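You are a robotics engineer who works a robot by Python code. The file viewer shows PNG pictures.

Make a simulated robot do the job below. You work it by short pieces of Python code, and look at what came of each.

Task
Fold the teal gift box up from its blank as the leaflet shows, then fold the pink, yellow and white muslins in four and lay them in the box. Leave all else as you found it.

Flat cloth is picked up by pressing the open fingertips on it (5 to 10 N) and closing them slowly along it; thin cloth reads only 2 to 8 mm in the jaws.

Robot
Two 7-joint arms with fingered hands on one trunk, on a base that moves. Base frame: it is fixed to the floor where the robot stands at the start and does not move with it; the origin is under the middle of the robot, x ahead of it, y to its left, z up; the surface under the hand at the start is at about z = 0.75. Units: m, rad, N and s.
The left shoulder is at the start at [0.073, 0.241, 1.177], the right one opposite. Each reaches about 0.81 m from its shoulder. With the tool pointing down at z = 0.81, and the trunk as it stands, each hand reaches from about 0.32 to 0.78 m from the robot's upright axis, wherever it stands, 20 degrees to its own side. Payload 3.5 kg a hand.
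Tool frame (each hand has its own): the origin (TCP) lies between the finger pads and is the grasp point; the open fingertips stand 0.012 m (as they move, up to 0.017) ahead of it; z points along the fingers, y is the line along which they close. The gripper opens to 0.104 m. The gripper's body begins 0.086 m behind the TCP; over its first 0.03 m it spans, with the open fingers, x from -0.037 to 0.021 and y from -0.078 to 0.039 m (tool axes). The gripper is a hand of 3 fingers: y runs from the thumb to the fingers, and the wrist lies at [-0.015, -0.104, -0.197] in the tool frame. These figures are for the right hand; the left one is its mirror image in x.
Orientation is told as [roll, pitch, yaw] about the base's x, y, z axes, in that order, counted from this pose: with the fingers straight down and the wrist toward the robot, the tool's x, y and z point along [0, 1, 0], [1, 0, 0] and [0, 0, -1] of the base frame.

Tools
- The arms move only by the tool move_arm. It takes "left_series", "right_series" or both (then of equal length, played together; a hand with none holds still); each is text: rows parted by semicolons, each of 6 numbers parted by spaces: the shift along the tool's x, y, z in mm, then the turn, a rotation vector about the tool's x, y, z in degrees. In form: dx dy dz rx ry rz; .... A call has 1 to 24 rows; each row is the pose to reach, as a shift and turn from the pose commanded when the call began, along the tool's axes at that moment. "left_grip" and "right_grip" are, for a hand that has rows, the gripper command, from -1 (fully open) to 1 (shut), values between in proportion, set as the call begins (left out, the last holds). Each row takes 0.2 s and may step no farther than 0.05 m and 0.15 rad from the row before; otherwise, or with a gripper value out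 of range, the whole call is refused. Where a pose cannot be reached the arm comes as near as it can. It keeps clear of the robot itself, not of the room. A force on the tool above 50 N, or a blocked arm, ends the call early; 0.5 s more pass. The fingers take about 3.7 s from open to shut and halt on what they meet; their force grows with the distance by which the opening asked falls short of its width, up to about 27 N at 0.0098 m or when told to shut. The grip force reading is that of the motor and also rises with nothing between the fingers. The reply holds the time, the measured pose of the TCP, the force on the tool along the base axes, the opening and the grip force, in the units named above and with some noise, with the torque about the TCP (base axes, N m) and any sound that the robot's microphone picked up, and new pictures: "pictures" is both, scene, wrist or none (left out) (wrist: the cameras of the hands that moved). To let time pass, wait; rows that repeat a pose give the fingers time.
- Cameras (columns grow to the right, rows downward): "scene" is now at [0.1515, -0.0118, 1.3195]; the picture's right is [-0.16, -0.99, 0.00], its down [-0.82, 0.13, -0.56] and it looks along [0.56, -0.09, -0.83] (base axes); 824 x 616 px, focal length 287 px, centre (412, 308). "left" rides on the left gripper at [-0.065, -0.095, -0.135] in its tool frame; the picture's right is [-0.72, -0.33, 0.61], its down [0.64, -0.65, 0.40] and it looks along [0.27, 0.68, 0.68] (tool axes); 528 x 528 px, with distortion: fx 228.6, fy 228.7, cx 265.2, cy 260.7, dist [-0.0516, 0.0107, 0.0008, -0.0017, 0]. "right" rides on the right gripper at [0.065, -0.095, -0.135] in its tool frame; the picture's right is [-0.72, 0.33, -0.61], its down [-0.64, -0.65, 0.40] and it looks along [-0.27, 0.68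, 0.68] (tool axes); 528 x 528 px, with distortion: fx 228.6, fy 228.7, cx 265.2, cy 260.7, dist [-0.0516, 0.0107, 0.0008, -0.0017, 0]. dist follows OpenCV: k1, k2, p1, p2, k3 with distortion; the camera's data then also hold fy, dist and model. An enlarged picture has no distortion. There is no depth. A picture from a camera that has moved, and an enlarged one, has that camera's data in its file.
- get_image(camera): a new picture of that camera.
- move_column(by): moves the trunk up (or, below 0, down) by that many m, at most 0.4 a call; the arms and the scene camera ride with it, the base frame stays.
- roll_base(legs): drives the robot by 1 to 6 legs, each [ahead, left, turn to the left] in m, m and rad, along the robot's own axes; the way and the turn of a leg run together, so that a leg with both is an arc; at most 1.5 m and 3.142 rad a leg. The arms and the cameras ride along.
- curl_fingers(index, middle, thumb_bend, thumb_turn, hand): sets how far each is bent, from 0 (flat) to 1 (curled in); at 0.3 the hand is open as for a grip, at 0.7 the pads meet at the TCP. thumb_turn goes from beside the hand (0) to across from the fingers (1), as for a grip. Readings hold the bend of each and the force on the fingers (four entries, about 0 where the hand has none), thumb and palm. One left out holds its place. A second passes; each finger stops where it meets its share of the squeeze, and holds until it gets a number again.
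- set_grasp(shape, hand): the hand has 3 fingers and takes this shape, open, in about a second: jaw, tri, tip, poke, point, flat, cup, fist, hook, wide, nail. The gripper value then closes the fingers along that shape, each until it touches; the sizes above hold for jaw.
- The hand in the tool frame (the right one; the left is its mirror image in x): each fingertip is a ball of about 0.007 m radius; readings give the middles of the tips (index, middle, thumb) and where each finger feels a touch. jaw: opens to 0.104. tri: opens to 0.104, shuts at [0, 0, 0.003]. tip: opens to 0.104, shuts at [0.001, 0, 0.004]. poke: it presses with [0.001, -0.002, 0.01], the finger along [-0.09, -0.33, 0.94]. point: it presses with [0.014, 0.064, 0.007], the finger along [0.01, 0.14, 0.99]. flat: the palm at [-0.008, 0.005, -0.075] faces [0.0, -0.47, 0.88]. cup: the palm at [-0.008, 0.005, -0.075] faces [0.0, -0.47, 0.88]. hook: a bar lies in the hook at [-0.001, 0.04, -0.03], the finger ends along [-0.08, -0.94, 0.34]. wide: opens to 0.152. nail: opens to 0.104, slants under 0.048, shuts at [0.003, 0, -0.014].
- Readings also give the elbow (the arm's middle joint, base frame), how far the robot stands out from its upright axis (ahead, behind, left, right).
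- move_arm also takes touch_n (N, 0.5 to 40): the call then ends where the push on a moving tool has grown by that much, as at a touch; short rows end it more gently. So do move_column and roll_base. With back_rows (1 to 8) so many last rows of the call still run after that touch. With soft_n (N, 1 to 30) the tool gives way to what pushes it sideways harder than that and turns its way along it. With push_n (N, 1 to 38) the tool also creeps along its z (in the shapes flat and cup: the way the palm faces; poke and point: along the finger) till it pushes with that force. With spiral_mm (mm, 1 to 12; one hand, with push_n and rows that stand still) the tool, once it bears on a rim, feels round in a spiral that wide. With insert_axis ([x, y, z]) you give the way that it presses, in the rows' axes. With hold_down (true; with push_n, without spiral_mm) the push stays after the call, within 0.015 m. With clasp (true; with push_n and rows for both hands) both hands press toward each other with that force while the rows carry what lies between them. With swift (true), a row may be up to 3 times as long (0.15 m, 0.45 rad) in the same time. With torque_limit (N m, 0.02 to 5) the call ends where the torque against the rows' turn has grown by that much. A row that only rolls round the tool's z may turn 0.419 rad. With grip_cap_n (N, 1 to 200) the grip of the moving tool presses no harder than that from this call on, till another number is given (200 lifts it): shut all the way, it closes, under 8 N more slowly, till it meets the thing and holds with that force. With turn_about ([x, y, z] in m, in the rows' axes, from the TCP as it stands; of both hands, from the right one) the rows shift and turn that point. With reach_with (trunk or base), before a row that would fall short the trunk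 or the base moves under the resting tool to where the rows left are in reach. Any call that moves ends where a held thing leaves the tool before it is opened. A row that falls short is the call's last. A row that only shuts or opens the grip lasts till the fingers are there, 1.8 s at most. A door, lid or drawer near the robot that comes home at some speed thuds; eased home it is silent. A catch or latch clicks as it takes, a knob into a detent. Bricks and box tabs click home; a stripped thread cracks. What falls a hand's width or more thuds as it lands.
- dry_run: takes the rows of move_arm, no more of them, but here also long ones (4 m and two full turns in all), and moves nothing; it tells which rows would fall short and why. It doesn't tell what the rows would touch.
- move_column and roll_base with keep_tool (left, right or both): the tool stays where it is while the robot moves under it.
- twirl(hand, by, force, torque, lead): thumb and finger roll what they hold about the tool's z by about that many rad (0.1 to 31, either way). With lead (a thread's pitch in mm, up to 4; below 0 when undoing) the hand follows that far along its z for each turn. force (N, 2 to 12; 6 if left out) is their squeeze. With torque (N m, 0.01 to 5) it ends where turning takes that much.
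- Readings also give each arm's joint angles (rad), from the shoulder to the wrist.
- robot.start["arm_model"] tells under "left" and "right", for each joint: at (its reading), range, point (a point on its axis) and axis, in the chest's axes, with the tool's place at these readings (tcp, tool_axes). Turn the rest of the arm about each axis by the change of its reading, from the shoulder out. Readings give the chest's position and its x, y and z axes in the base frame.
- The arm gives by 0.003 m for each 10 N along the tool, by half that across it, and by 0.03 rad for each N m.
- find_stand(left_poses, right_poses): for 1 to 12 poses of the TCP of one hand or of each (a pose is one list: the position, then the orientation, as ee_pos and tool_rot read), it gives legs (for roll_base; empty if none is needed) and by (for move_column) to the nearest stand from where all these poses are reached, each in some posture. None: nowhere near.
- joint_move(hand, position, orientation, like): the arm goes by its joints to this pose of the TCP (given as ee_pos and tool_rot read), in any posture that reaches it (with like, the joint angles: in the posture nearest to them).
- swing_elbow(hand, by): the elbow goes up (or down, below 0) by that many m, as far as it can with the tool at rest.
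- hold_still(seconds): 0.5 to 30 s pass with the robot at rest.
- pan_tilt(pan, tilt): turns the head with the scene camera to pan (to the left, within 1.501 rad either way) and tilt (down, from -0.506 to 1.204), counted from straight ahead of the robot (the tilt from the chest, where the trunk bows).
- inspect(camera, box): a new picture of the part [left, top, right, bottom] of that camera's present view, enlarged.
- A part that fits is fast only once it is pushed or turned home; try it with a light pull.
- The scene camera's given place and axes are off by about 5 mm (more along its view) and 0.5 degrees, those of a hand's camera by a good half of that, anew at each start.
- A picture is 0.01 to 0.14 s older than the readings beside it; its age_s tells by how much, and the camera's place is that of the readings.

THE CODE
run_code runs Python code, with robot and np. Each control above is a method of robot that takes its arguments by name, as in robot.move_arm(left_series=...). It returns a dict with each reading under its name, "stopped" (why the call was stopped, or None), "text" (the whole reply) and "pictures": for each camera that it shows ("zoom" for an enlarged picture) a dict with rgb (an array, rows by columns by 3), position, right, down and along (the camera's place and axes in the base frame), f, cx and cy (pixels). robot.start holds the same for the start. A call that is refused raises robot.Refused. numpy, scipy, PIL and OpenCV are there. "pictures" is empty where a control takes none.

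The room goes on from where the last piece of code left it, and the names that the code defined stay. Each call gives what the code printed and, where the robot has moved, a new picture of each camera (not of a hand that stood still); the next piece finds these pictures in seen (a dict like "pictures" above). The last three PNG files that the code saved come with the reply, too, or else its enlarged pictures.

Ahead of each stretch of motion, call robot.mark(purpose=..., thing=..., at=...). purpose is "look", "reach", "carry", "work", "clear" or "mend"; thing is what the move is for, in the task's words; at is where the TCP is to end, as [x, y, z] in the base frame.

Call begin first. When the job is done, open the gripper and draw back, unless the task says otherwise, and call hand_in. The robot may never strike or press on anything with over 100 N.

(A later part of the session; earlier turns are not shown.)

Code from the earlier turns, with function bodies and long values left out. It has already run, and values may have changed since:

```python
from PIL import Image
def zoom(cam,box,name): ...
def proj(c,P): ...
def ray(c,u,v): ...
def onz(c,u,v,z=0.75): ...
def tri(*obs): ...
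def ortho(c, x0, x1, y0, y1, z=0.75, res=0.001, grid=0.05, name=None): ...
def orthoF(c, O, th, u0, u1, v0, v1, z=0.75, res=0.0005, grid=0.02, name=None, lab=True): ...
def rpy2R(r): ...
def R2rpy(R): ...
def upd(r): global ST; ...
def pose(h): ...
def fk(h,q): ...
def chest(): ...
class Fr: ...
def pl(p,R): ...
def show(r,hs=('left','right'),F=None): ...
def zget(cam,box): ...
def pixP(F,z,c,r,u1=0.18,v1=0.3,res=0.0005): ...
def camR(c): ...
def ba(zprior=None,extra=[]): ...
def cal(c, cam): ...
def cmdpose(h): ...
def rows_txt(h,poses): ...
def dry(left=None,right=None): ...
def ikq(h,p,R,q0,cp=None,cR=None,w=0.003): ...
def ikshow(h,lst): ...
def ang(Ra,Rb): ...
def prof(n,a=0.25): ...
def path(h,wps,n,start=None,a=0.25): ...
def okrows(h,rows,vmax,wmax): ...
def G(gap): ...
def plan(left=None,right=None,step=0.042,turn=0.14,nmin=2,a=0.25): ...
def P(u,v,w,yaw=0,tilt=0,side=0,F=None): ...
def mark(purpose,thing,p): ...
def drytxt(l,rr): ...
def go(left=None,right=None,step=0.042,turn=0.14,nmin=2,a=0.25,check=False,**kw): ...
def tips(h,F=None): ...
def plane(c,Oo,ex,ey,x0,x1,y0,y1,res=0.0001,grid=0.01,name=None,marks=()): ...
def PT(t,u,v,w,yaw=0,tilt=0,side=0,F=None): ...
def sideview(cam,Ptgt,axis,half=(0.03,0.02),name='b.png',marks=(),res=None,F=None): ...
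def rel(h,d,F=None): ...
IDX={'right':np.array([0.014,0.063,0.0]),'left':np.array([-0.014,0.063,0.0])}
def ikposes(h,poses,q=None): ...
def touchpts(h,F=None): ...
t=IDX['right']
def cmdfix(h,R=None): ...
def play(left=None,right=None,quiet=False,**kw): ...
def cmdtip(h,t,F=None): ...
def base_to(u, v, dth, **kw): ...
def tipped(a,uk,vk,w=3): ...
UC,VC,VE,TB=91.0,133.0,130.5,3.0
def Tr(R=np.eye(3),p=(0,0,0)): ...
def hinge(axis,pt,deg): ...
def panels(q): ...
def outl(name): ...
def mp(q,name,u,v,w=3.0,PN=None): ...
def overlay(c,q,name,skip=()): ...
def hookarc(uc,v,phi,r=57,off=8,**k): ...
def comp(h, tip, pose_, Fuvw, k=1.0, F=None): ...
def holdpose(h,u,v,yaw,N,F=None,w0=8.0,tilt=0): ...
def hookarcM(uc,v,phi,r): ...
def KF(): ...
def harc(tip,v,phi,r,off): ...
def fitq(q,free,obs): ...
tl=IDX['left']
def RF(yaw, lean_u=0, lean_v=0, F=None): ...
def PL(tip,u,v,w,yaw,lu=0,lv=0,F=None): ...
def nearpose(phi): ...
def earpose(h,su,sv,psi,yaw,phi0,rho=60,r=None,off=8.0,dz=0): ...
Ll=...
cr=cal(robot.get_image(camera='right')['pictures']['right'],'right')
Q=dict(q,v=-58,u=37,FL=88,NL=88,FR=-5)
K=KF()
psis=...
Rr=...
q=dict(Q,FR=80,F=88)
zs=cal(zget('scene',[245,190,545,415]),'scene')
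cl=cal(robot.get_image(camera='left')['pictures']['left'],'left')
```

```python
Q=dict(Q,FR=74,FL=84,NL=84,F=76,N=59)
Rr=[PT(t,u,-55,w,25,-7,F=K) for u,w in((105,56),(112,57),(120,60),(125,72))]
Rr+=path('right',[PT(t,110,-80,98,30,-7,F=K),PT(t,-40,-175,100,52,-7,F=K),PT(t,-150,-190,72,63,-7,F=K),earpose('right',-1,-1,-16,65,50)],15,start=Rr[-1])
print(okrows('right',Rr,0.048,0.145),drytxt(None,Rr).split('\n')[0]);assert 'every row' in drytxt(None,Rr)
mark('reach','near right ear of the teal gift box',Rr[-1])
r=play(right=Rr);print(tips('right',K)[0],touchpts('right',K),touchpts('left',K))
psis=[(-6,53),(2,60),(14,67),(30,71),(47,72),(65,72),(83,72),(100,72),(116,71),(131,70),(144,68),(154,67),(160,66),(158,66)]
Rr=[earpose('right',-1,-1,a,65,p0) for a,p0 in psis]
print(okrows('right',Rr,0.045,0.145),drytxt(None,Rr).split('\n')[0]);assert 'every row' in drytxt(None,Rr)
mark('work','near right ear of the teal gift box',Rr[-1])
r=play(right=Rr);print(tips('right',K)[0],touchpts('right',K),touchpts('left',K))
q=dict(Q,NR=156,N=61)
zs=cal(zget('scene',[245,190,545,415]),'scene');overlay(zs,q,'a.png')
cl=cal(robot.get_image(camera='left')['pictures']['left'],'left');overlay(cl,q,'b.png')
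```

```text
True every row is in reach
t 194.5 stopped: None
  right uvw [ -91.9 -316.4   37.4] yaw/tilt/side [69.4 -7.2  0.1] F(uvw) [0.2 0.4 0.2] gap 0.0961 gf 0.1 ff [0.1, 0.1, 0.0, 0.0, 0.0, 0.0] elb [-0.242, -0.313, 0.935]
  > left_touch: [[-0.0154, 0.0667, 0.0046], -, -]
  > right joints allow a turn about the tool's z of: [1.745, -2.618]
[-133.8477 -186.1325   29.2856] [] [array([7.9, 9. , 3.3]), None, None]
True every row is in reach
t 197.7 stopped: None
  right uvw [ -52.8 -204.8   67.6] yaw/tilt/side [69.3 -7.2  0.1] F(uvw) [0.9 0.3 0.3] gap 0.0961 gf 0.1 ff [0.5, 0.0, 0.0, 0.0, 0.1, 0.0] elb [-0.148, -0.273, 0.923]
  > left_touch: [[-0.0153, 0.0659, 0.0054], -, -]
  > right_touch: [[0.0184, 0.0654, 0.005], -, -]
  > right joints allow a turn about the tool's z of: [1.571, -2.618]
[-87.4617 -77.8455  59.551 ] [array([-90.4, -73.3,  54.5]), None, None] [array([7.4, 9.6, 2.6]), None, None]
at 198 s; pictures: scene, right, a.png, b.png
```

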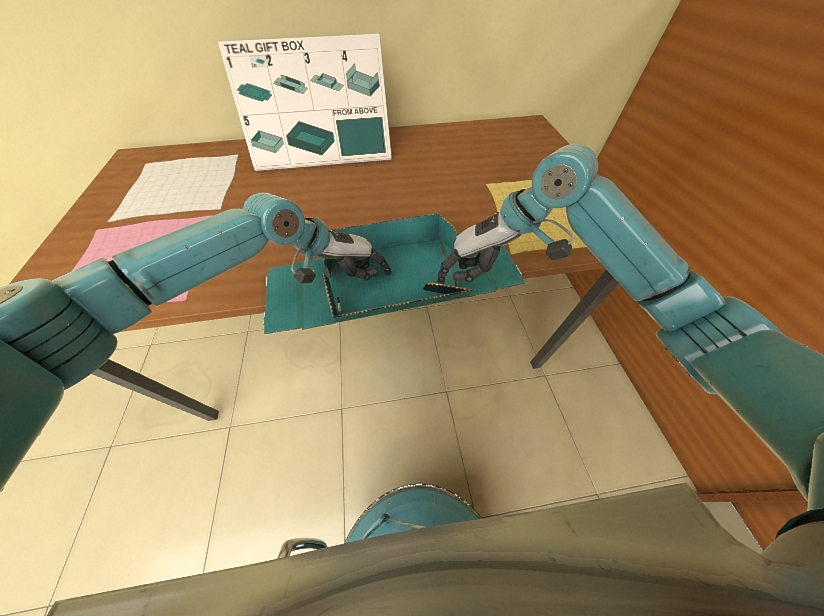

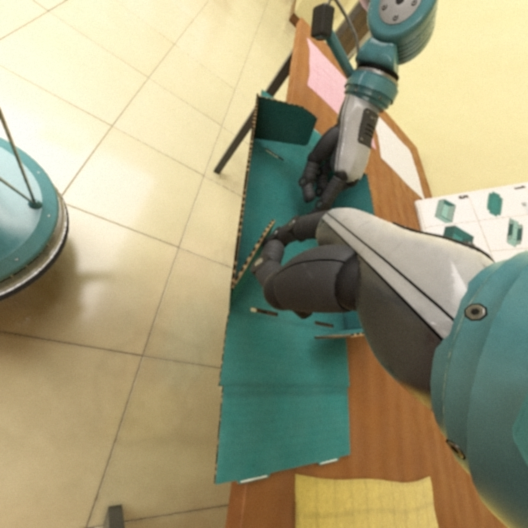

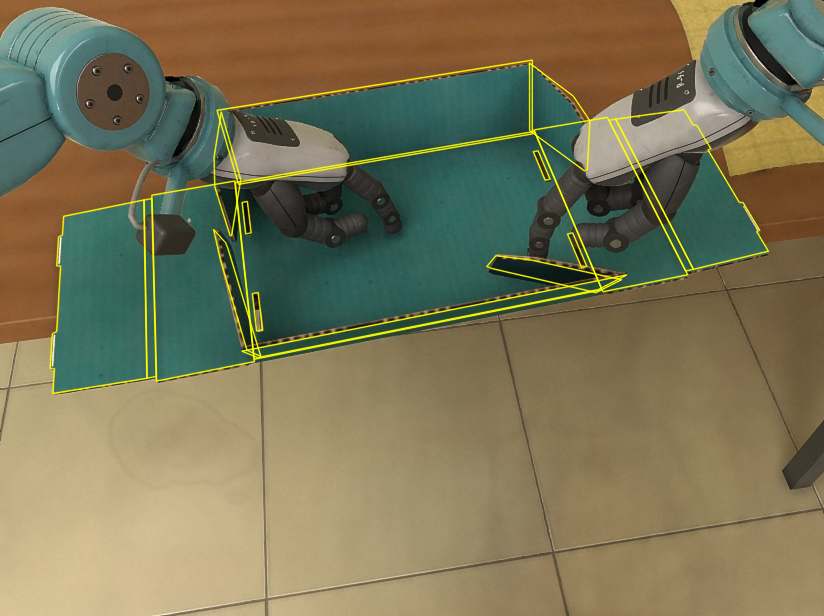

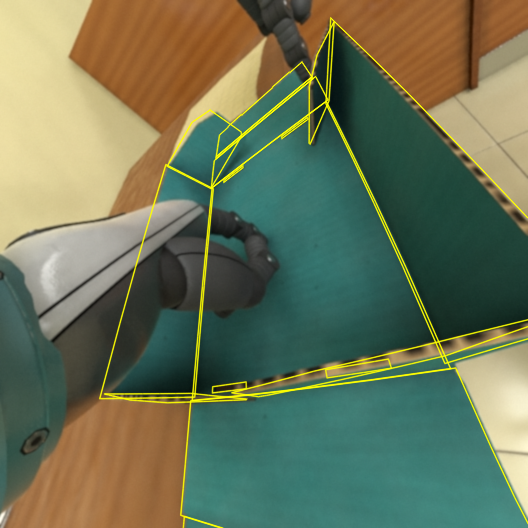

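```python
Rr=[earpose('right',-1,-1,a,65,68,dz=dz) for a,dz in((150,3),(141,11),(134,22),(131,34))]
Rr+=path('right',[PT(t,-115,-72,97,66,-7,F=K),PT(t,-147,-58,76,68,-5,F=K),PT(t,-142,-55,50,70,-3,F=K),PT(t,-102,-55,56,70,-3,F=K)],11,start=Rr[-1])
print(drytxt(None,Rr).split('\n')[0]);assert 'every row' in drytxt(None,Rr)
mark('work','near long wall of the teal gift box',Rr[-1])
r=play(right=Rr);print(tips('right',K)[0],touchpts('right',K),touchpts('left',K))
q=dict(Q,NR=75,N=87)
zs=cal(zget('scene',[245,190,545,415]),'scene');overlay(zs,q,'c.png')
FAX={'right':np.array([0.01,0.14,0.99]),'left':np.array([-0.01,0.14,0.99])}
def flappose(h,sv,phi,lu,lv,uball=None,rho=131,yaw0=90,pre=2.0,upre=2.5):
    R=RF(-sv*yaw0,lu,-sv*lv,K);a=-(K.R.T@R@FAX[h]);a/=np.linalg.norm(a)
    f=np.radians(phi);e=np.array([0,sv*np.cos(f),np.sin(f)]);no=np.array([0,sv*np.sin(f),-np.cos(f)])
    piv=np.array([0,sv*133,1.5])
    if uball is None:
        C=piv+rho*e+1.5*no+np.array([-86.5,0,0])
        n=np.cross(a,e);n/=np.linalg.norm(n);n*=np.sign(n@no)
        b=C+7.5*n-13*a-pre*no+np.array([upre,0,0])
    else: b=piv+(rho-8)*e+(8.5-pre)*no+np.array([uball,0,0])
    return (K.p(*(b/1000))-R@IDX[h],R)
Rr=[PT(t,u,-56,w,71,-3,F=K) for u,w in((-107,56),(-115,55),(-126,53))]
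Rr+=path('right',[PL(t,-145,-120,45,76,12,F=K),PL(t,-125,-245,5,88,42,F=K),PL(t,-103,-264,-17,90,48,F=K),PL(t,-84,-264,-18,90,48,F=K)],15,start=Rr[-1])
print(okrows('right',Rr,0.048,0.145),drytxt(None,Rr).split('\n')[0]);assert 'every row' in drytxt(None,Rr)
mark('reach','right end wall of the teal gift box',Rr[-1])
r=play(right=Rr);print(tips('right',K)[0],touchpts('right',K),touchpts('left',K))
q=dict(Q,NR=75,N=72)
zs=cal(zget('scene',[290,190,590,415]),'scene');overlay(zs,q,'a.png')
cl=cal(robot.get_image(camera='left')['pictures']['left'],'left');overlay(cl,q,'b.png')
```

```text
every row is in reach
t 201.2 stopped: None
  right uvw [ -65.  -185.5   60.6] yaw/tilt/side [74.5 -3.5  0.2] F(uvw) [-0.8  0.2  0. ] gap 0.0 gf 0.0 ff [1.2, 0.0, 0.0, 0.0, 0.0, 0.1] elb [-0.154, -0.269, 0.914]
  > left_touch: [[-0.0147, 0.067, 0.0053], -, -]
  > right_touch: [[0.0075, 0.0631, -0.0096], -, -]
  > right joints allow a turn about the tool's z of: [1.571, -2.618]
[-103.7461  -55.2657   56.1096] [array([-97. , -56.8,  66.4]), None, None] [array([8.3, 9.3, 2.5]), None, None]
True every row is in reach
t 205.3 stopped: None
  right uvw [ -12.5 -391.1   -6. ] yaw/tilt/side [ 94.4  -0.3 -47.8] F(uvw) [-0.9 -0.2  0.5] gap 0.0 gf 0.1 ff [0.0, 0.1, 0.1, 0.0, 0.0, 0.1] elb [-0.298, -0.289, 0.902]
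  > left_touch: [[-0.0152, 0.0665, 0.0052], -, -]
  > right joints allow a turn about the tool's z of: [6.283, -3.665]
[ -84.501  -265.2832  -17.3756] [] [array([7.7, 9.3, 2.8]), None, None]
at 205 s; pictures: scene, right, c.png, a.png, b.png
```

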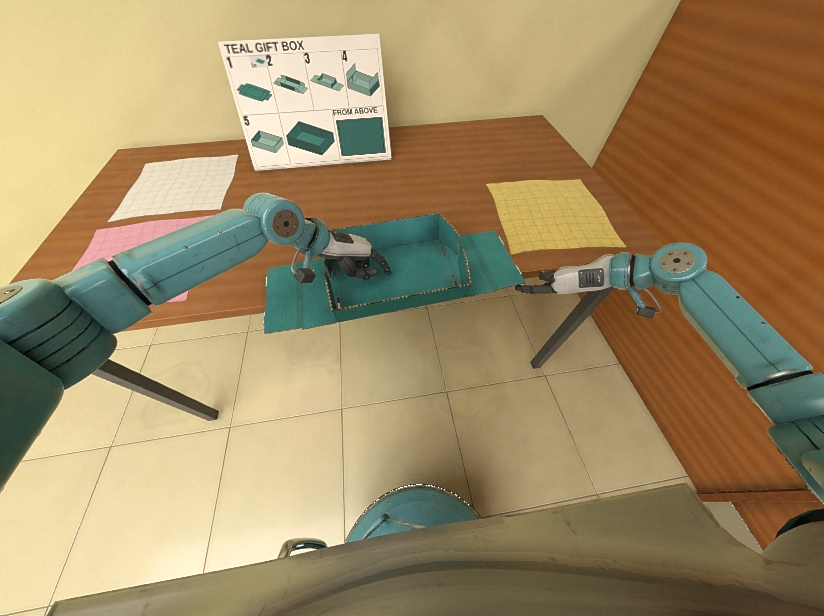

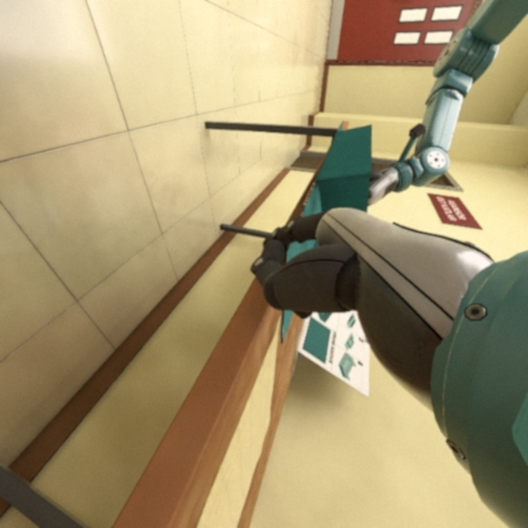

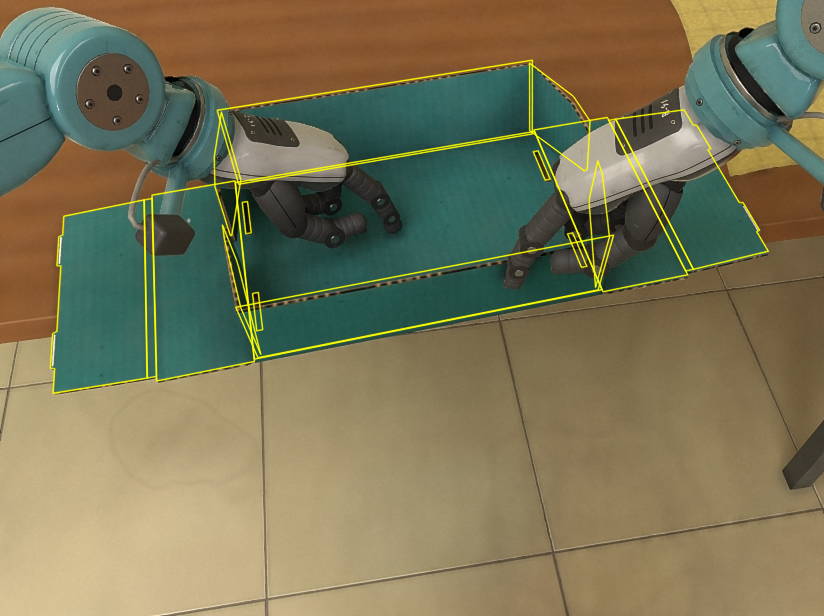

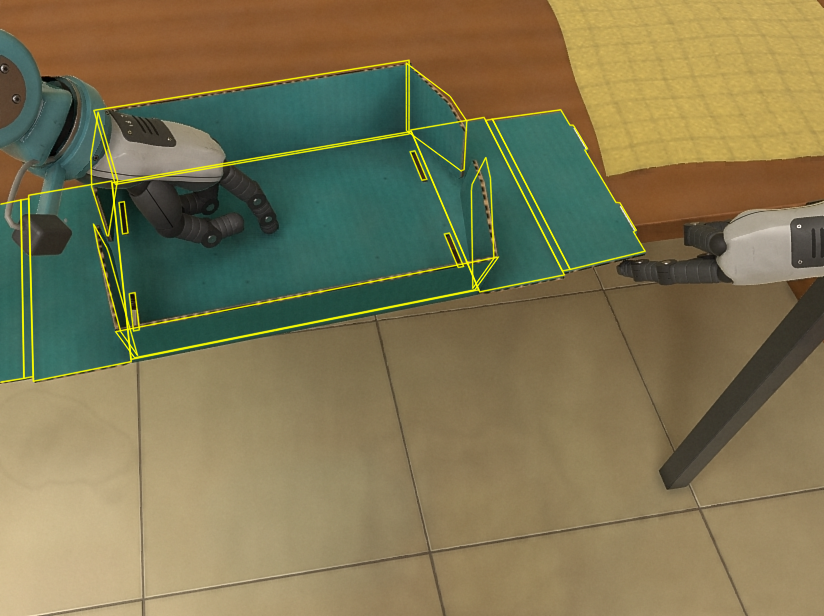

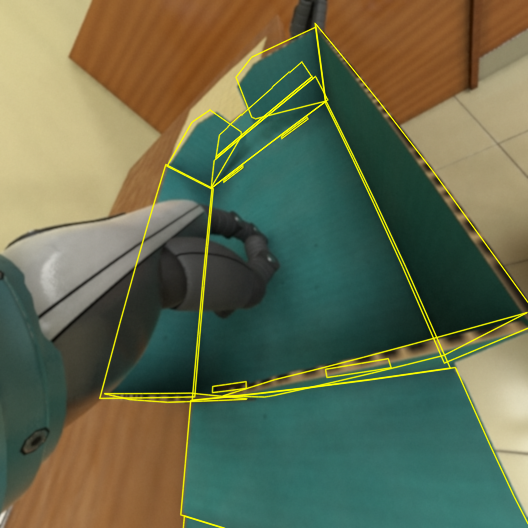

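```python
Q=dict(Q,NR=79,N=72)
sched=[(0,48,0),(2,48,0),(6,48,1),(12,48,4),(19,48,8),(27,48,12),(35,48,17),(43,47,21),(50,45,25),(54,44,27)]
Rr=[flappose('right',-1,*s) for s in sched]
Rr2=[flappose('right',-1,f,lu,lv,uball=ub) for f,lu,lv,ub in((58,40,27,-76),(64,34,24,-69),(70,27,20,-61),(76,20,16,-53),(81,13,12,-46),(85,7,9,-41),(88,2,6,-38),(89,0,5,-37))]
for p in Rr+Rr2: print((K.inv(p[0]+p[1]@t)*1000).round(0),end=' ')
Ll=path('left',[holdpose('left',8,8,-70,22,F=K,tilt=-3)],3);Ll+=[Ll[-1]]*(len(Rr)-3)
print(okrows('right',Rr+Rr2,0.048,0.149),drytxt(None,Rr+Rr2).split('\n')[0]);assert 'every row' in drytxt(Ll,Rr)
mark('work','right end wall of the teal gift box',Rr2[-1])
r=play(Ll,Rr);print(tips('right',K)[0],touchpts('right',K),touchpts('left',K))
q=dict(Q,R=53)
zs=cal(zget('scene',[290,170,590,395]),'scene');overlay(zs,q,'a.png')
cl=cal(robot.get_image(camera='left')['pictures']['left'],'left');overlay(cl,q,'b.png')
```

```text
[ -80. -262.  -12.] [ -80. -262.   -8.] [ -80. -262.    1.] [ -79. -260.   15.] [ -79. -255.   31.] [ -78. -248.   48.] [ -78. -239.   64.] [ -76. -228.   78.] [ -75. -216.   90.] [ -75. -209.   96.] [ -76. -204.  102.] [ -69. -193.  109.] [ -61. -181.  115.] [ -53. -169.  119.] [ -46. -159.  122.] [ -41. -150.  123.] [ -38. -144.  124.] [ -37. -142.  124.] True every row is in reach
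t 207.7 stopped: None
  left uvw [30.2 18.2  7.4] yaw/tilt/side [-65.3   0.5  -0.1] F(uvw) [-0.3  3.8 20.9] gap 0.0961 gf 0.0 ff [21.5, 0.1, 0.1, 0.0, 0.0, 0.0] elb [0.174, 0.396, 0.994]
  right uvw [   3.8 -329.7   81. ] yaw/tilt/side [105.4  23.8 -47.1] F(uvw) [ 0.1 -1.5 -0.5] gap 0.0961 gf 0.1 ff [1.3, 0.1, 0.0, 0.0, 0.0, 0.1] elb [-0.234, -0.2879, 0.903]
  > left_touch: [[-0.0162, 0.0666, 0.0049], -, -]
  > right_touch: [[0.0096, 0.069, -0.003], -, -]
  > left joints allow a turn about the tool's z of: [0.698, -2.443]
  > right joints allow a turn about the tool's z of: [2.094, -1.745]
[ -74.6841 -210.2009   97.3374] [array([ -75.3, -206. ,  104.3]), None, None] [array([7.1, 8.4, 3.1]), None, None]
at 208 s; pictures: scene, right, a.png, b.png
```

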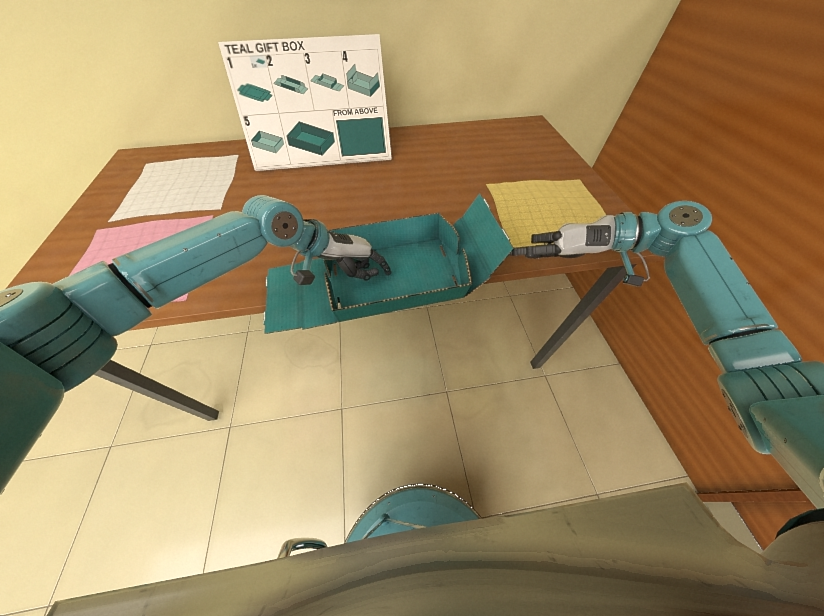

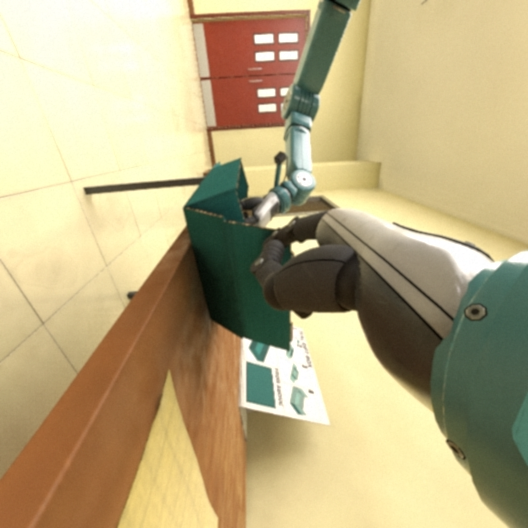

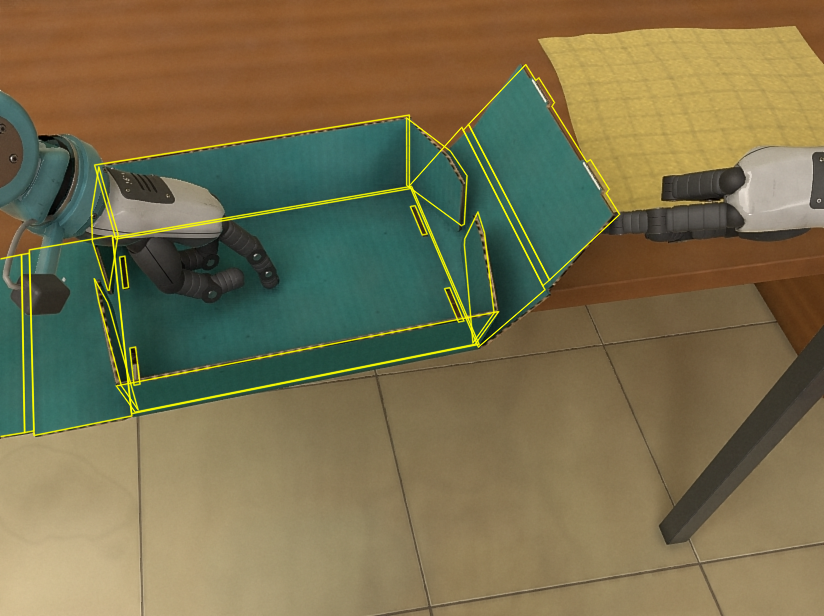

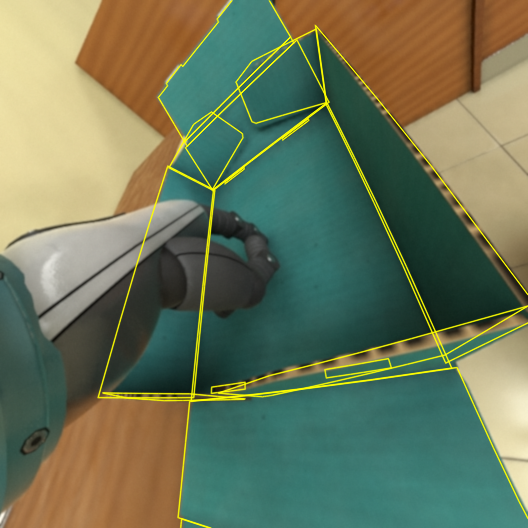

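```python
def rollpose(h,sv,beta,u,yaw,lv=0,rho=55,off=8.5,pre=3.0,piv=(133,71)):
    b=np.radians(beta);e=np.array([0,-sv*np.sin(b),np.cos(b)]);no=np.array([0,sv*np.cos(b),np.sin(b)])
    x=np.array([u,sv*piv[0],piv[1]])+rho*e+(off-pre)*no
    return PL(IDX[h],*x,yaw,0,-sv*lv,F=K)
Rr=Rr2[:-1]+[rollpose('right',-1,b,-37,88,lv) for b,lv in((0,5),(7,4),(14,3),(21,2),(26,1),(28,0))]
print(okrows('right',Rr,0.048,0.149),drytxt(None,Rr).split('\n')[0]);assert 'every row' in drytxt(None,Rr)
r=play(right=Rr);print(tips('right',K)[0],touchpts('right',K),touchpts('left',K));show(r,['left'],K)
q=dict(Q,R=90,Rb=14,Ri=14,FR=90,NR=90)
zs=cal(zget('scene',[370,160,530,320]),'scene');overlay(zs,q,'a.png');Image.fromarray(zs['rgb']).save('c.png')
cl=cal(zget('left',[140,0,360,220]),'left');Image.fromarray(cl['rgb']).save('b.png')
```

```text
True every row is in reach
t 210.9 stopped: None
  right uvw [  24.1 -235.6  124. ] yaw/tilt/side [92.5 -0.2  0. ] F(uvw) [ 1.1 -1.5  1.3] gap 0.0961 gf 0.1 ff [2.0, 0.0, 0.0, 0.0, 0.0, 0.1] elb [-0.078, -0.268, 0.999]
  > left_touch: [[-0.016, 0.067, 0.0047], -, -]
  > right_touch: [[0.0099, 0.0678, 0.0054], -, -]
  > right joints allow a turn about the tool's z of: [4.014, -0.698]
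[ -37.7493 -113.3664  123.8131] [array([ -34.4, -108. ,  118.4]), None, None] [array([6.8, 8. , 3.4]), None, None]
t 210.9 stopped: None
  left uvw [-1.4 76.5  7.5] yaw/tilt/side [-69.8   0.5  -0.1] F(uvw) [ 1.1  3.2 19.7] gap 0.0 gf 0.0 ff [20.8, 0.1, 0.1, 0.0, 0.1, 0.0] elb [0.174, 0.396, 0.994]
  > left_touch: [[-0.016, 0.067, 0.0047], -, -]
  > right_touch: [[0.0099, 0.0678, 0.0054], -, -]
  > right joints allow a turn about the tool's z of: [4.014, -0.698]
at 211 s; pictures: scene, right, left, a.png, c.png, b.png
```

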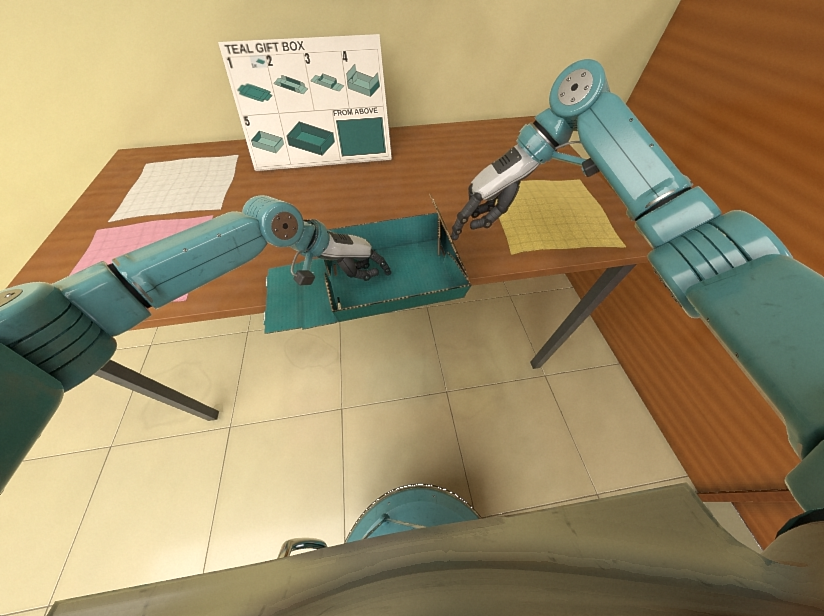

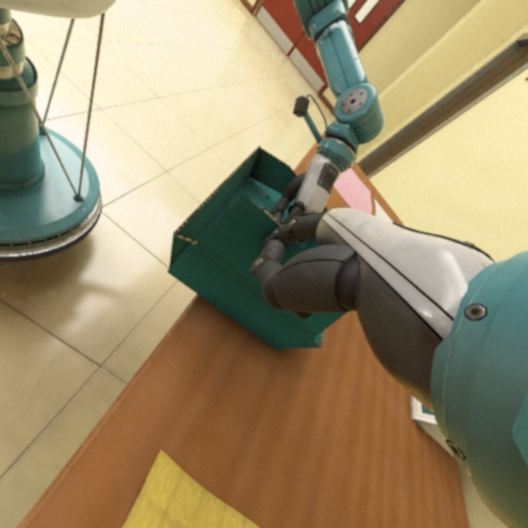

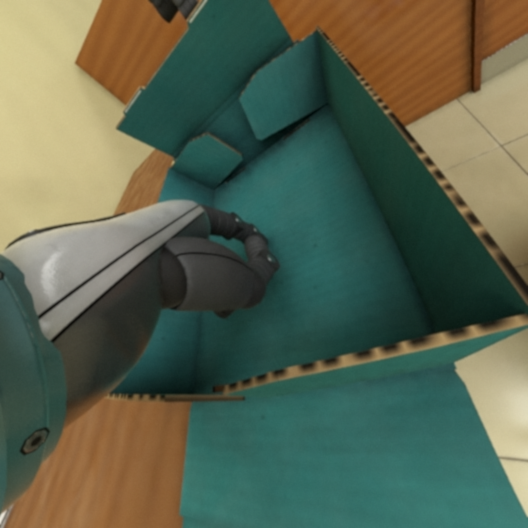

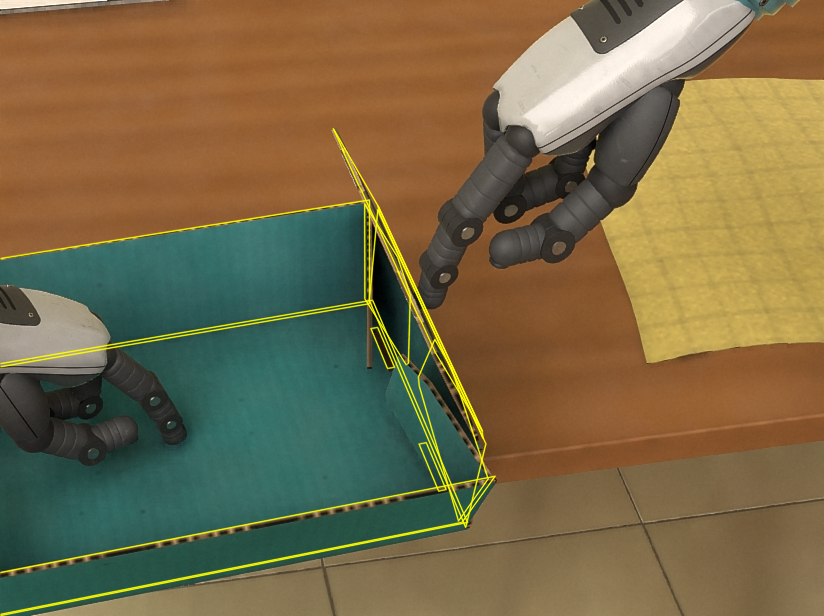

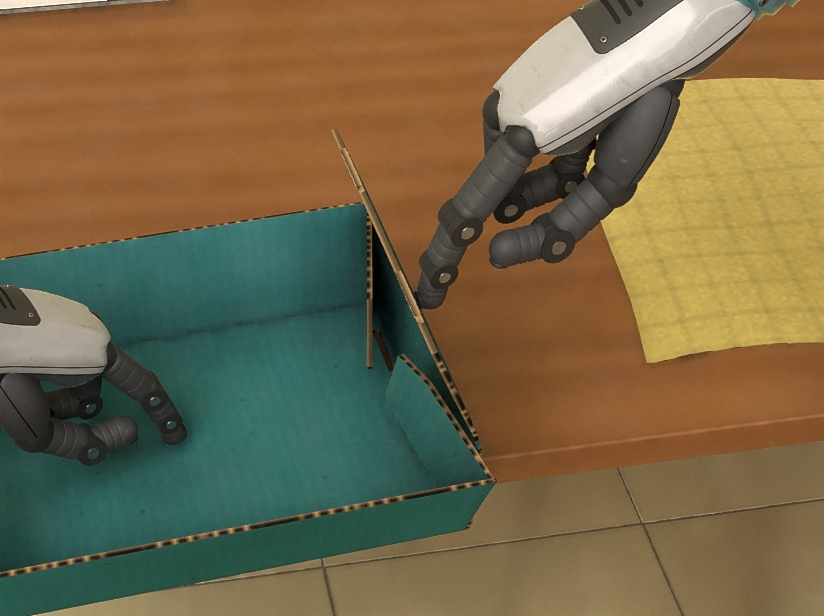

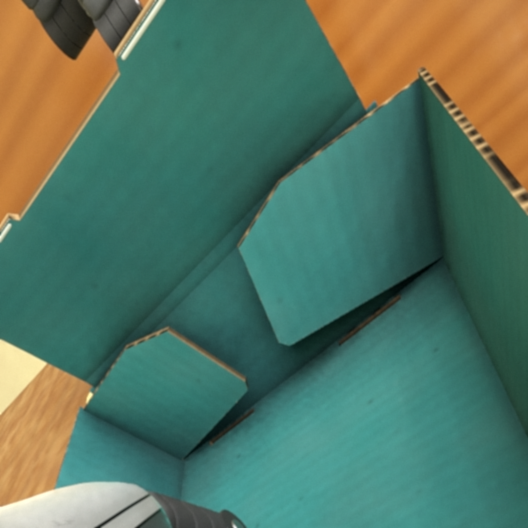

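```python
obs=[(cl,('NR',-141.5,-217,3),(239,247)),(cl,('NR',-153,-194,3),(282,179)),(cl,('NR',-98,-217,3),(278,341)),(cl,('FR',141.5,-217,3),(166,331)),(cl,('FR',98,-217,3),(245,381)),
(cl,('R',-93,-202.5,3),(375,105)),(cl,('N',-159.5,-130.5,3),(419,77)),(cl,('F',159.5,-130.5,3),(81,409)),(zs,('NR',-141.5,-217,3),(400,356)),(zs,('FR',98,-217,1.5),(370,366)),(zs,('Ri',86,-274,1.5),(337,137)),(zs,('N',-159.5,-130.5,1.5),(494,482)),(cl,('Ri',-33,-277,3),(116,55)),(cl,('Ri',33,-277,3),(6,217)),
(cl,('floor',-48.7,-126.8,3),(370,320)),(cl,('floor',48.7,-126.8,3),(232,427)),(zs,('floor',31,-126.8,3),(390,369))]
Q=fitq(dict(Q,R=95,Rb=10,Ri=10,NR=105,FR=105),['u','v','th','R','Rb','NR','FR','N','F'],obs);print(Q)
overlay(zs,Q,'a.png');overlay(cl,Q,'b.png')
```

```text
res mm [-2.3 -1.5 -4.7  1.2 -1.3  0.4 -1.1 -1.9 -0.3 -1.   0.  -5.3 -0.7 -7.2 -2.6 -3.7 -3.2 -1.1 -2.2  0.9 -3.5 -4.9 -1.1 -0.7 -1.4  0.3 -0.  -0.4 -0.9
 -0.3 -1.3 -0.6 -0.3  0.7]
{'u': 35.73, 'v': -56.62, 'w': 0, 'th': 4.06, 'F': 75.13, 'FL': 84, 'FR': 106.15, 'N': 73.01, 'NL': 84, 'NR': 104.09, 'R': 93.02, 'Rb': 13.27, 'Ri': 10}
at 211 s; pictures: a.png, b.png
```

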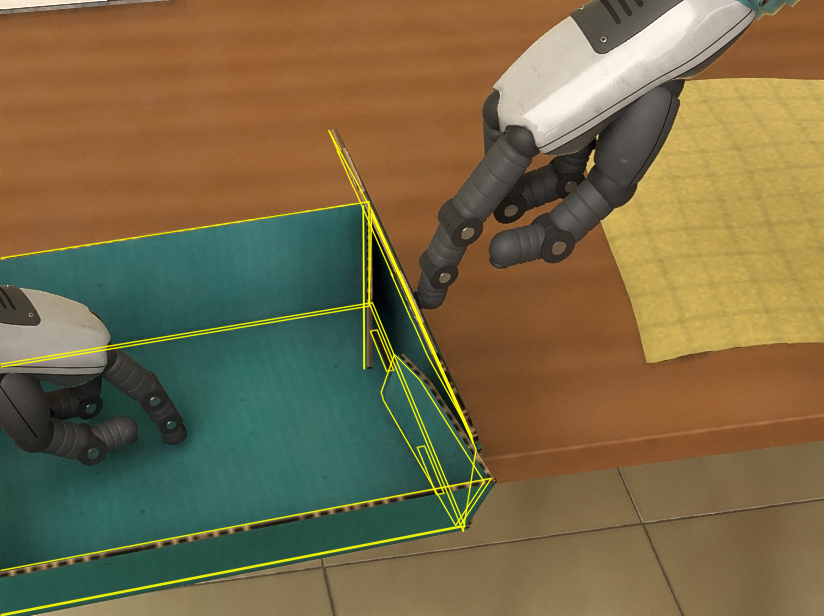

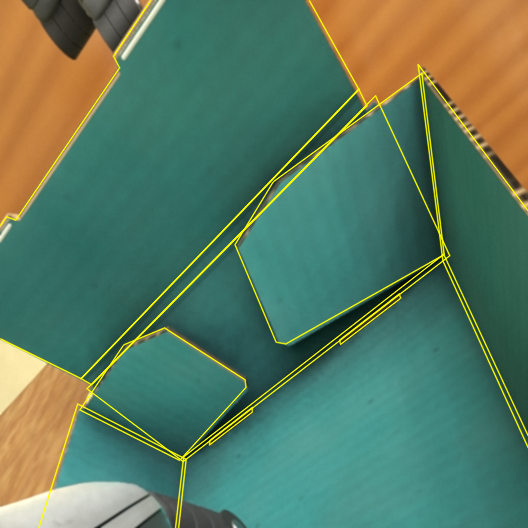

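```python
import inspect as _ins
print(Q)
zoom('scene',[245,190,545,415],'a.png')
zoom('left',[140,0,360,220],'b.png')
```

```text
{'u': 35.73, 'v': -56.62, 'w': 0, 'th': 4.06, 'F': 75.13, 'FL': 84, 'FR': 106.15, 'N': 73.01, 'NL': 84, 'NR': 104.09, 'R': 93.02, 'Rb': 13.27, 'Ri': 10}
at 211 s; pictures: a.png, b.png
```

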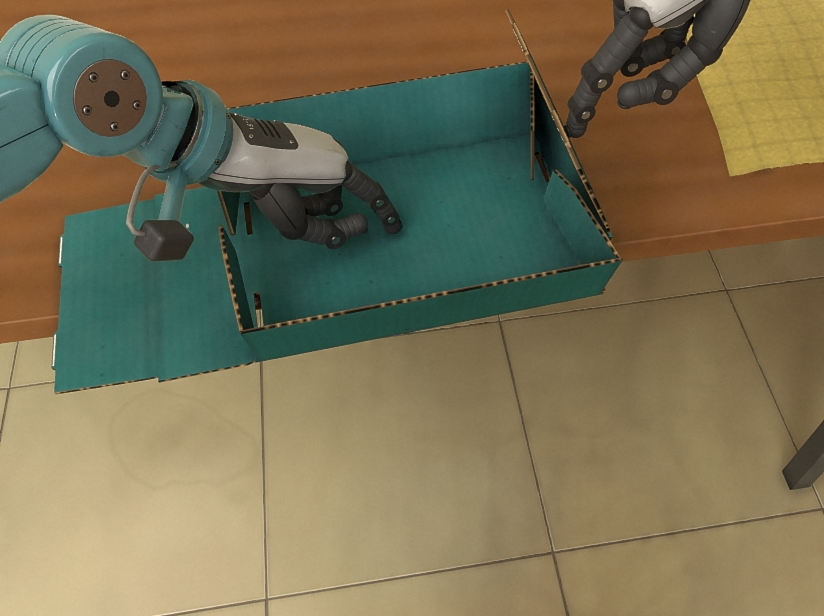

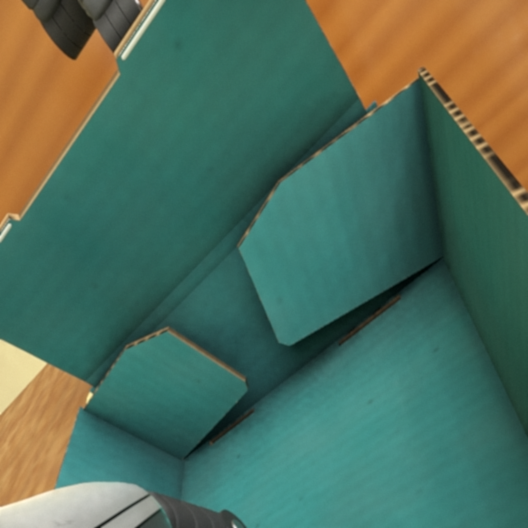

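```python
K=KF()
bs=28+(66-28)*np.array(prof(7))
rows=[rollpose('right',-1,b,-37,88) for b in bs]
print(okrows('right',rows,0.05,0.15), drytxt(None,rows).split('\n')[0])
mark('work','teal gift box: right end wall',rollpose('right',-1,100,-37,88))
r=play(None,rows,quiet=True);show(r,F=K)
print(tips('right',K))
zs=zoom('scene',[370,160,530,320],'a.png')
zl=zoom('left',[140,0,360,220],'b.png')
```

```text
True every row is in reach
t 212.8 stopped: None
  left uvw [-0.6 75.1  7.3] yaw/tilt/side [-69.2   0.4  -0.1] F(uvw) [ 1.7  2.9 19.4] gap 0.0961 gf 0.1 ff [20.6, 0.1, 0.0, 0.0, 0.1, 0.0] elb [0.174, 0.396, 0.994]
  right uvw [ -26.9 -149.2  100.7] yaw/tilt/side [88. -0.  0.] F(uvw) [ 0.9 -1.4  2.6] gap 0.0 gf 0.1 ff [2.4, 0.0, 0.1, 0.0, 0.0, 0.0] elb [-0.0781, -0.259, 0.982]
  > left_touch: [[-0.0153, 0.066, 0.0052], -, -]
  > right_touch: [[0.011, 0.0728, 0.0025], -, -]
  > right joints allow a turn about the tool's z of: [4.014, -0.698]
[[ -37.6586  -82.8039  102.5   ]
 [ -17.4985 -156.9724  158.1   ]
 [ -43.3291 -118.2237  127.8   ]]
at 213 s; pictures: scene, right, left, a.png, b.png
```

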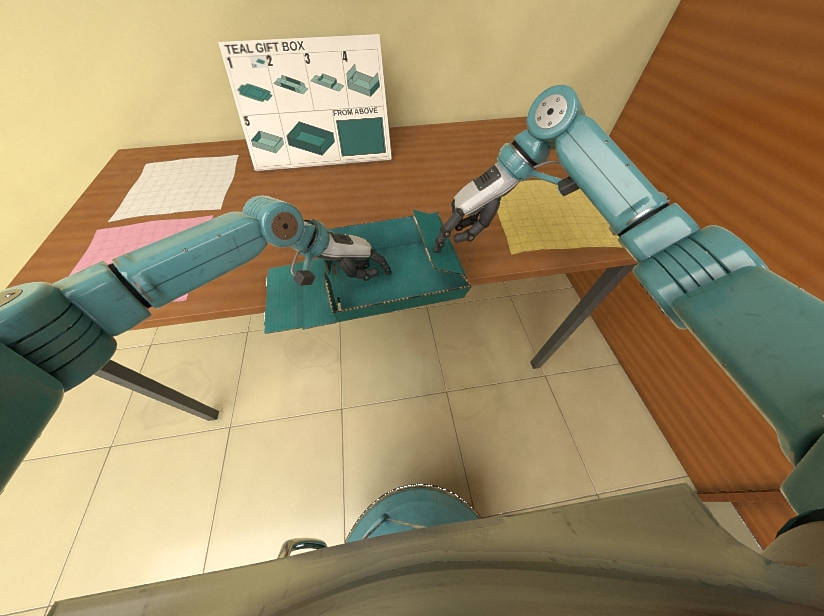

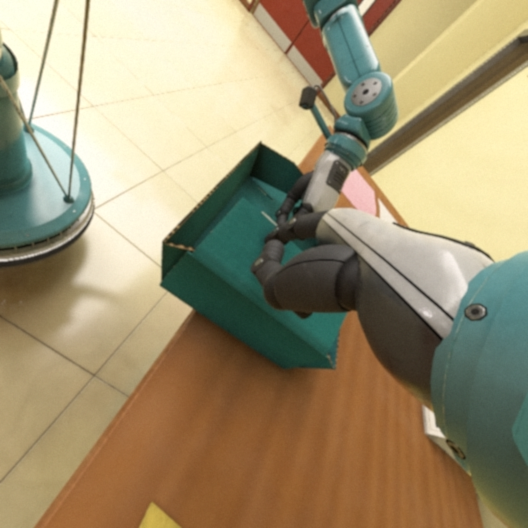

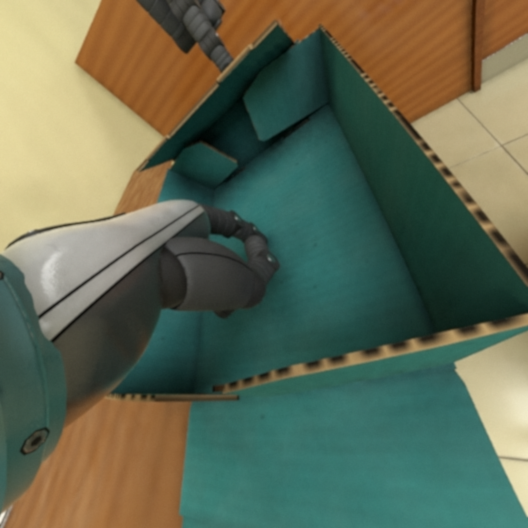

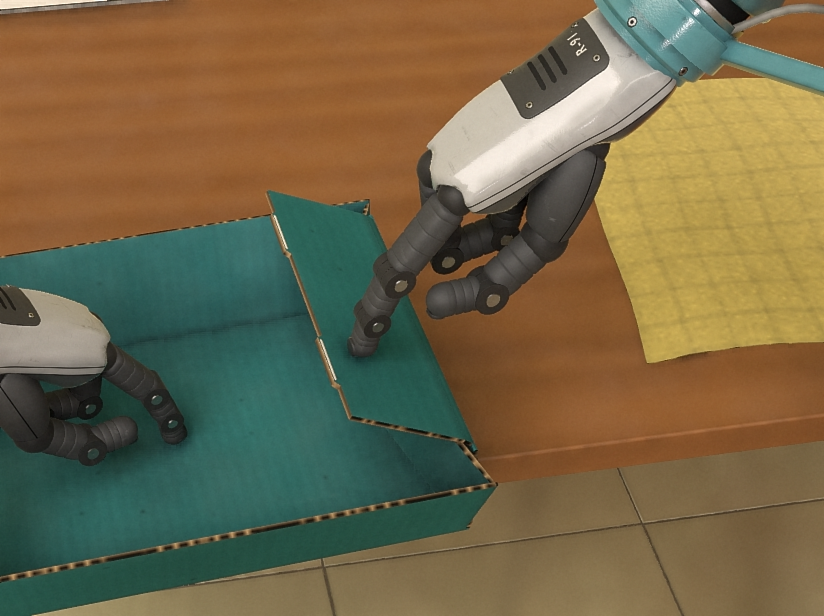

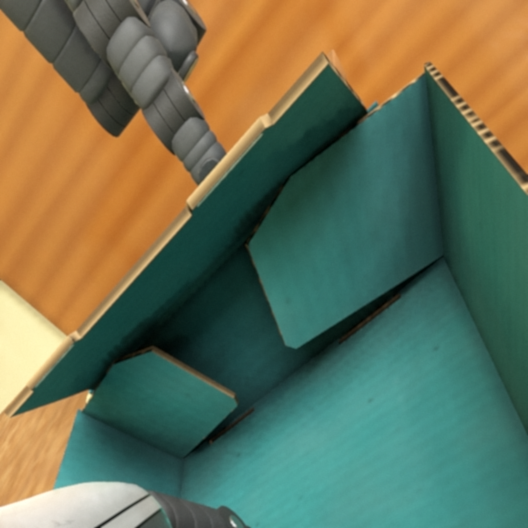

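```python
zs=zget('scene',[385,190,485,290]);zl=zget('left',[160,0,350,190])
cs=cal(zs,'scene');cl=cal(zl,'left')
Q2=dict(Q,R=95,Rb=30,Ri=30)
overlay(cs,Q2,'a.png',skip=('L','Lb','Li'));overlay(cl,Q2,'b.png',skip=('L','Lb','Li'))
```

```text
at 213 s; pictures: a.png, b.png
```

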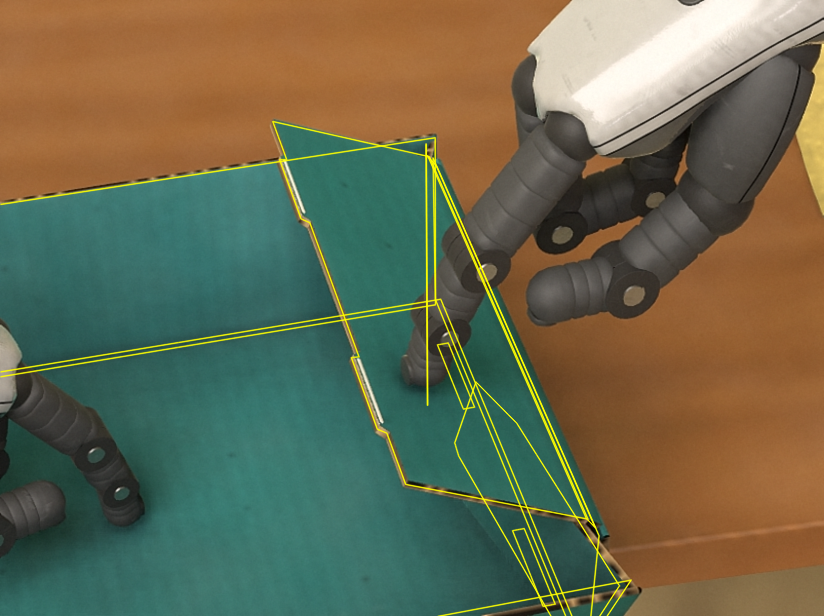

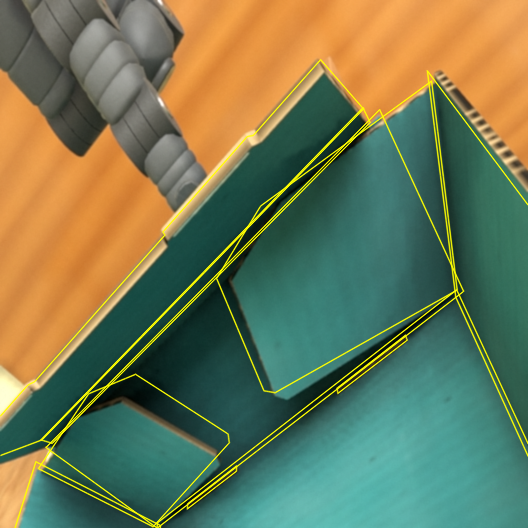

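```python
obs=[(cl,('NR',-98,-217,1.5),(286,399)),(cl,('NR',-141.5,-217,1.5),(231,281)),(cl,('FR',98,-217,1.5),(218,462)),(cl,('FR',141.5,-217,1.5),(122,400)),
 (cs,('F',159.5,-VE,1.5),(436,136)),(cs,('N',-159.5,-VE,1.5),(637,587)),(cl,('N',-159.5,-VE,1.5),(437,73))]
Q3=fitq(Q2,['N','F','NR','FR'],obs);print(Q3,VE,VC,UC)
for n,s in(('NR',-1),('FR',1)):
    print(n,[np.round(K.inv(mp(Q3,n,s*a,-b,1.5))*1000) for a,b in((95,VE),(157.5,VE),(153,194),(141.5,217),(98,217))])
```

```text
res mm [-3.1  1.8  1.4  1.2  0.3 -1.1  0.4  1.2 -1.2 -0.4 -1.1  0.7 -0.1 -3.8]
{'u': 35.73, 'v': -56.62, 'w': 0, 'th': 4.06, 'F': 74.42, 'FL': 84, 'FR': 116.51, 'N': 71.6, 'NL': 84, 'NR': 117.48, 'R': 95, 'Rb': 30, 'Ri': 30} 130.5 133.0 91.0
NR [array([ -91., -128.,    6.]), array([-111., -128.,   65.]), array([-56., -99.,  79.]), array([-33., -88.,  74.]), array([-19., -88.,  33.])]
FR [array([  91., -128.,    6.]), array([ 108., -128.,   66.]), array([  52., -100.,   77.]), array([ 29., -90.,  71.]), array([ 17., -90.,  29.])]
at 213 s; pictures: none, as the robot has not moved
```

```python
Q=Q3
bs=66+(86-66)*np.array(prof(5))
rows=[rollpose('right',-1,b,-37,88) for b in bs]
print(okrows('right',rows,0.05,0.15), drytxt(None,rows).split('\n')[0])
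r=play(None,rows,quiet=True);show(r,F=K)
print(tips('right',K))
zs=zget('scene',[385,190,485,290]);zl=zget('left',[160,0,350,190])
cs=cal(zs,'scene');cl=cal(zl,'left')
Q2=dict(Q,R=92,Rb=40,Ri=40)
overlay(cs,Q2,'a.png',skip=('L','Lb','Li'));overlay(cl,Q2,'b.png',skip=('L','Lb','Li'))
```

```text
True every row is in reach
t 214.5 stopped: None
  left uvw [-0.8 75.1  7.4] yaw/tilt/side [-69.2   0.4   0. ] F(uvw) [ 2.3  2.2 19.3] gap 0.0961 gf 0.0 ff [20.2, 0.0, 0.1, 0.1, 0.1, 0.1] elb [0.174, 0.396, 0.994]
  right uvw [ -26.6 -140.9   86.7] yaw/tilt/side [88.2  1.   0. ] F(uvw) [-1.2 -0.9  9.4] gap 0.0961 gf 0.1 ff [8.7, 0.1, 0.0, 0.1, 0.1, 0.1] elb [-0.078, -0.257, 0.978]
  > left_touch: [[-0.0159, 0.0672, 0.0044], -, -]
  > right_touch: [[0.0147, 0.0693, 0.0051], -, -]
  > right joints allow a turn about the tool's z of: [4.014, -0.698]
[[ -38.4371  -77.7645   88.2658]
 [ -17.2065 -149.5324  143.9659]
 [ -43.1756 -110.378   114.3129]]
at 214 s; pictures: scene, right, a.png, b.png
```

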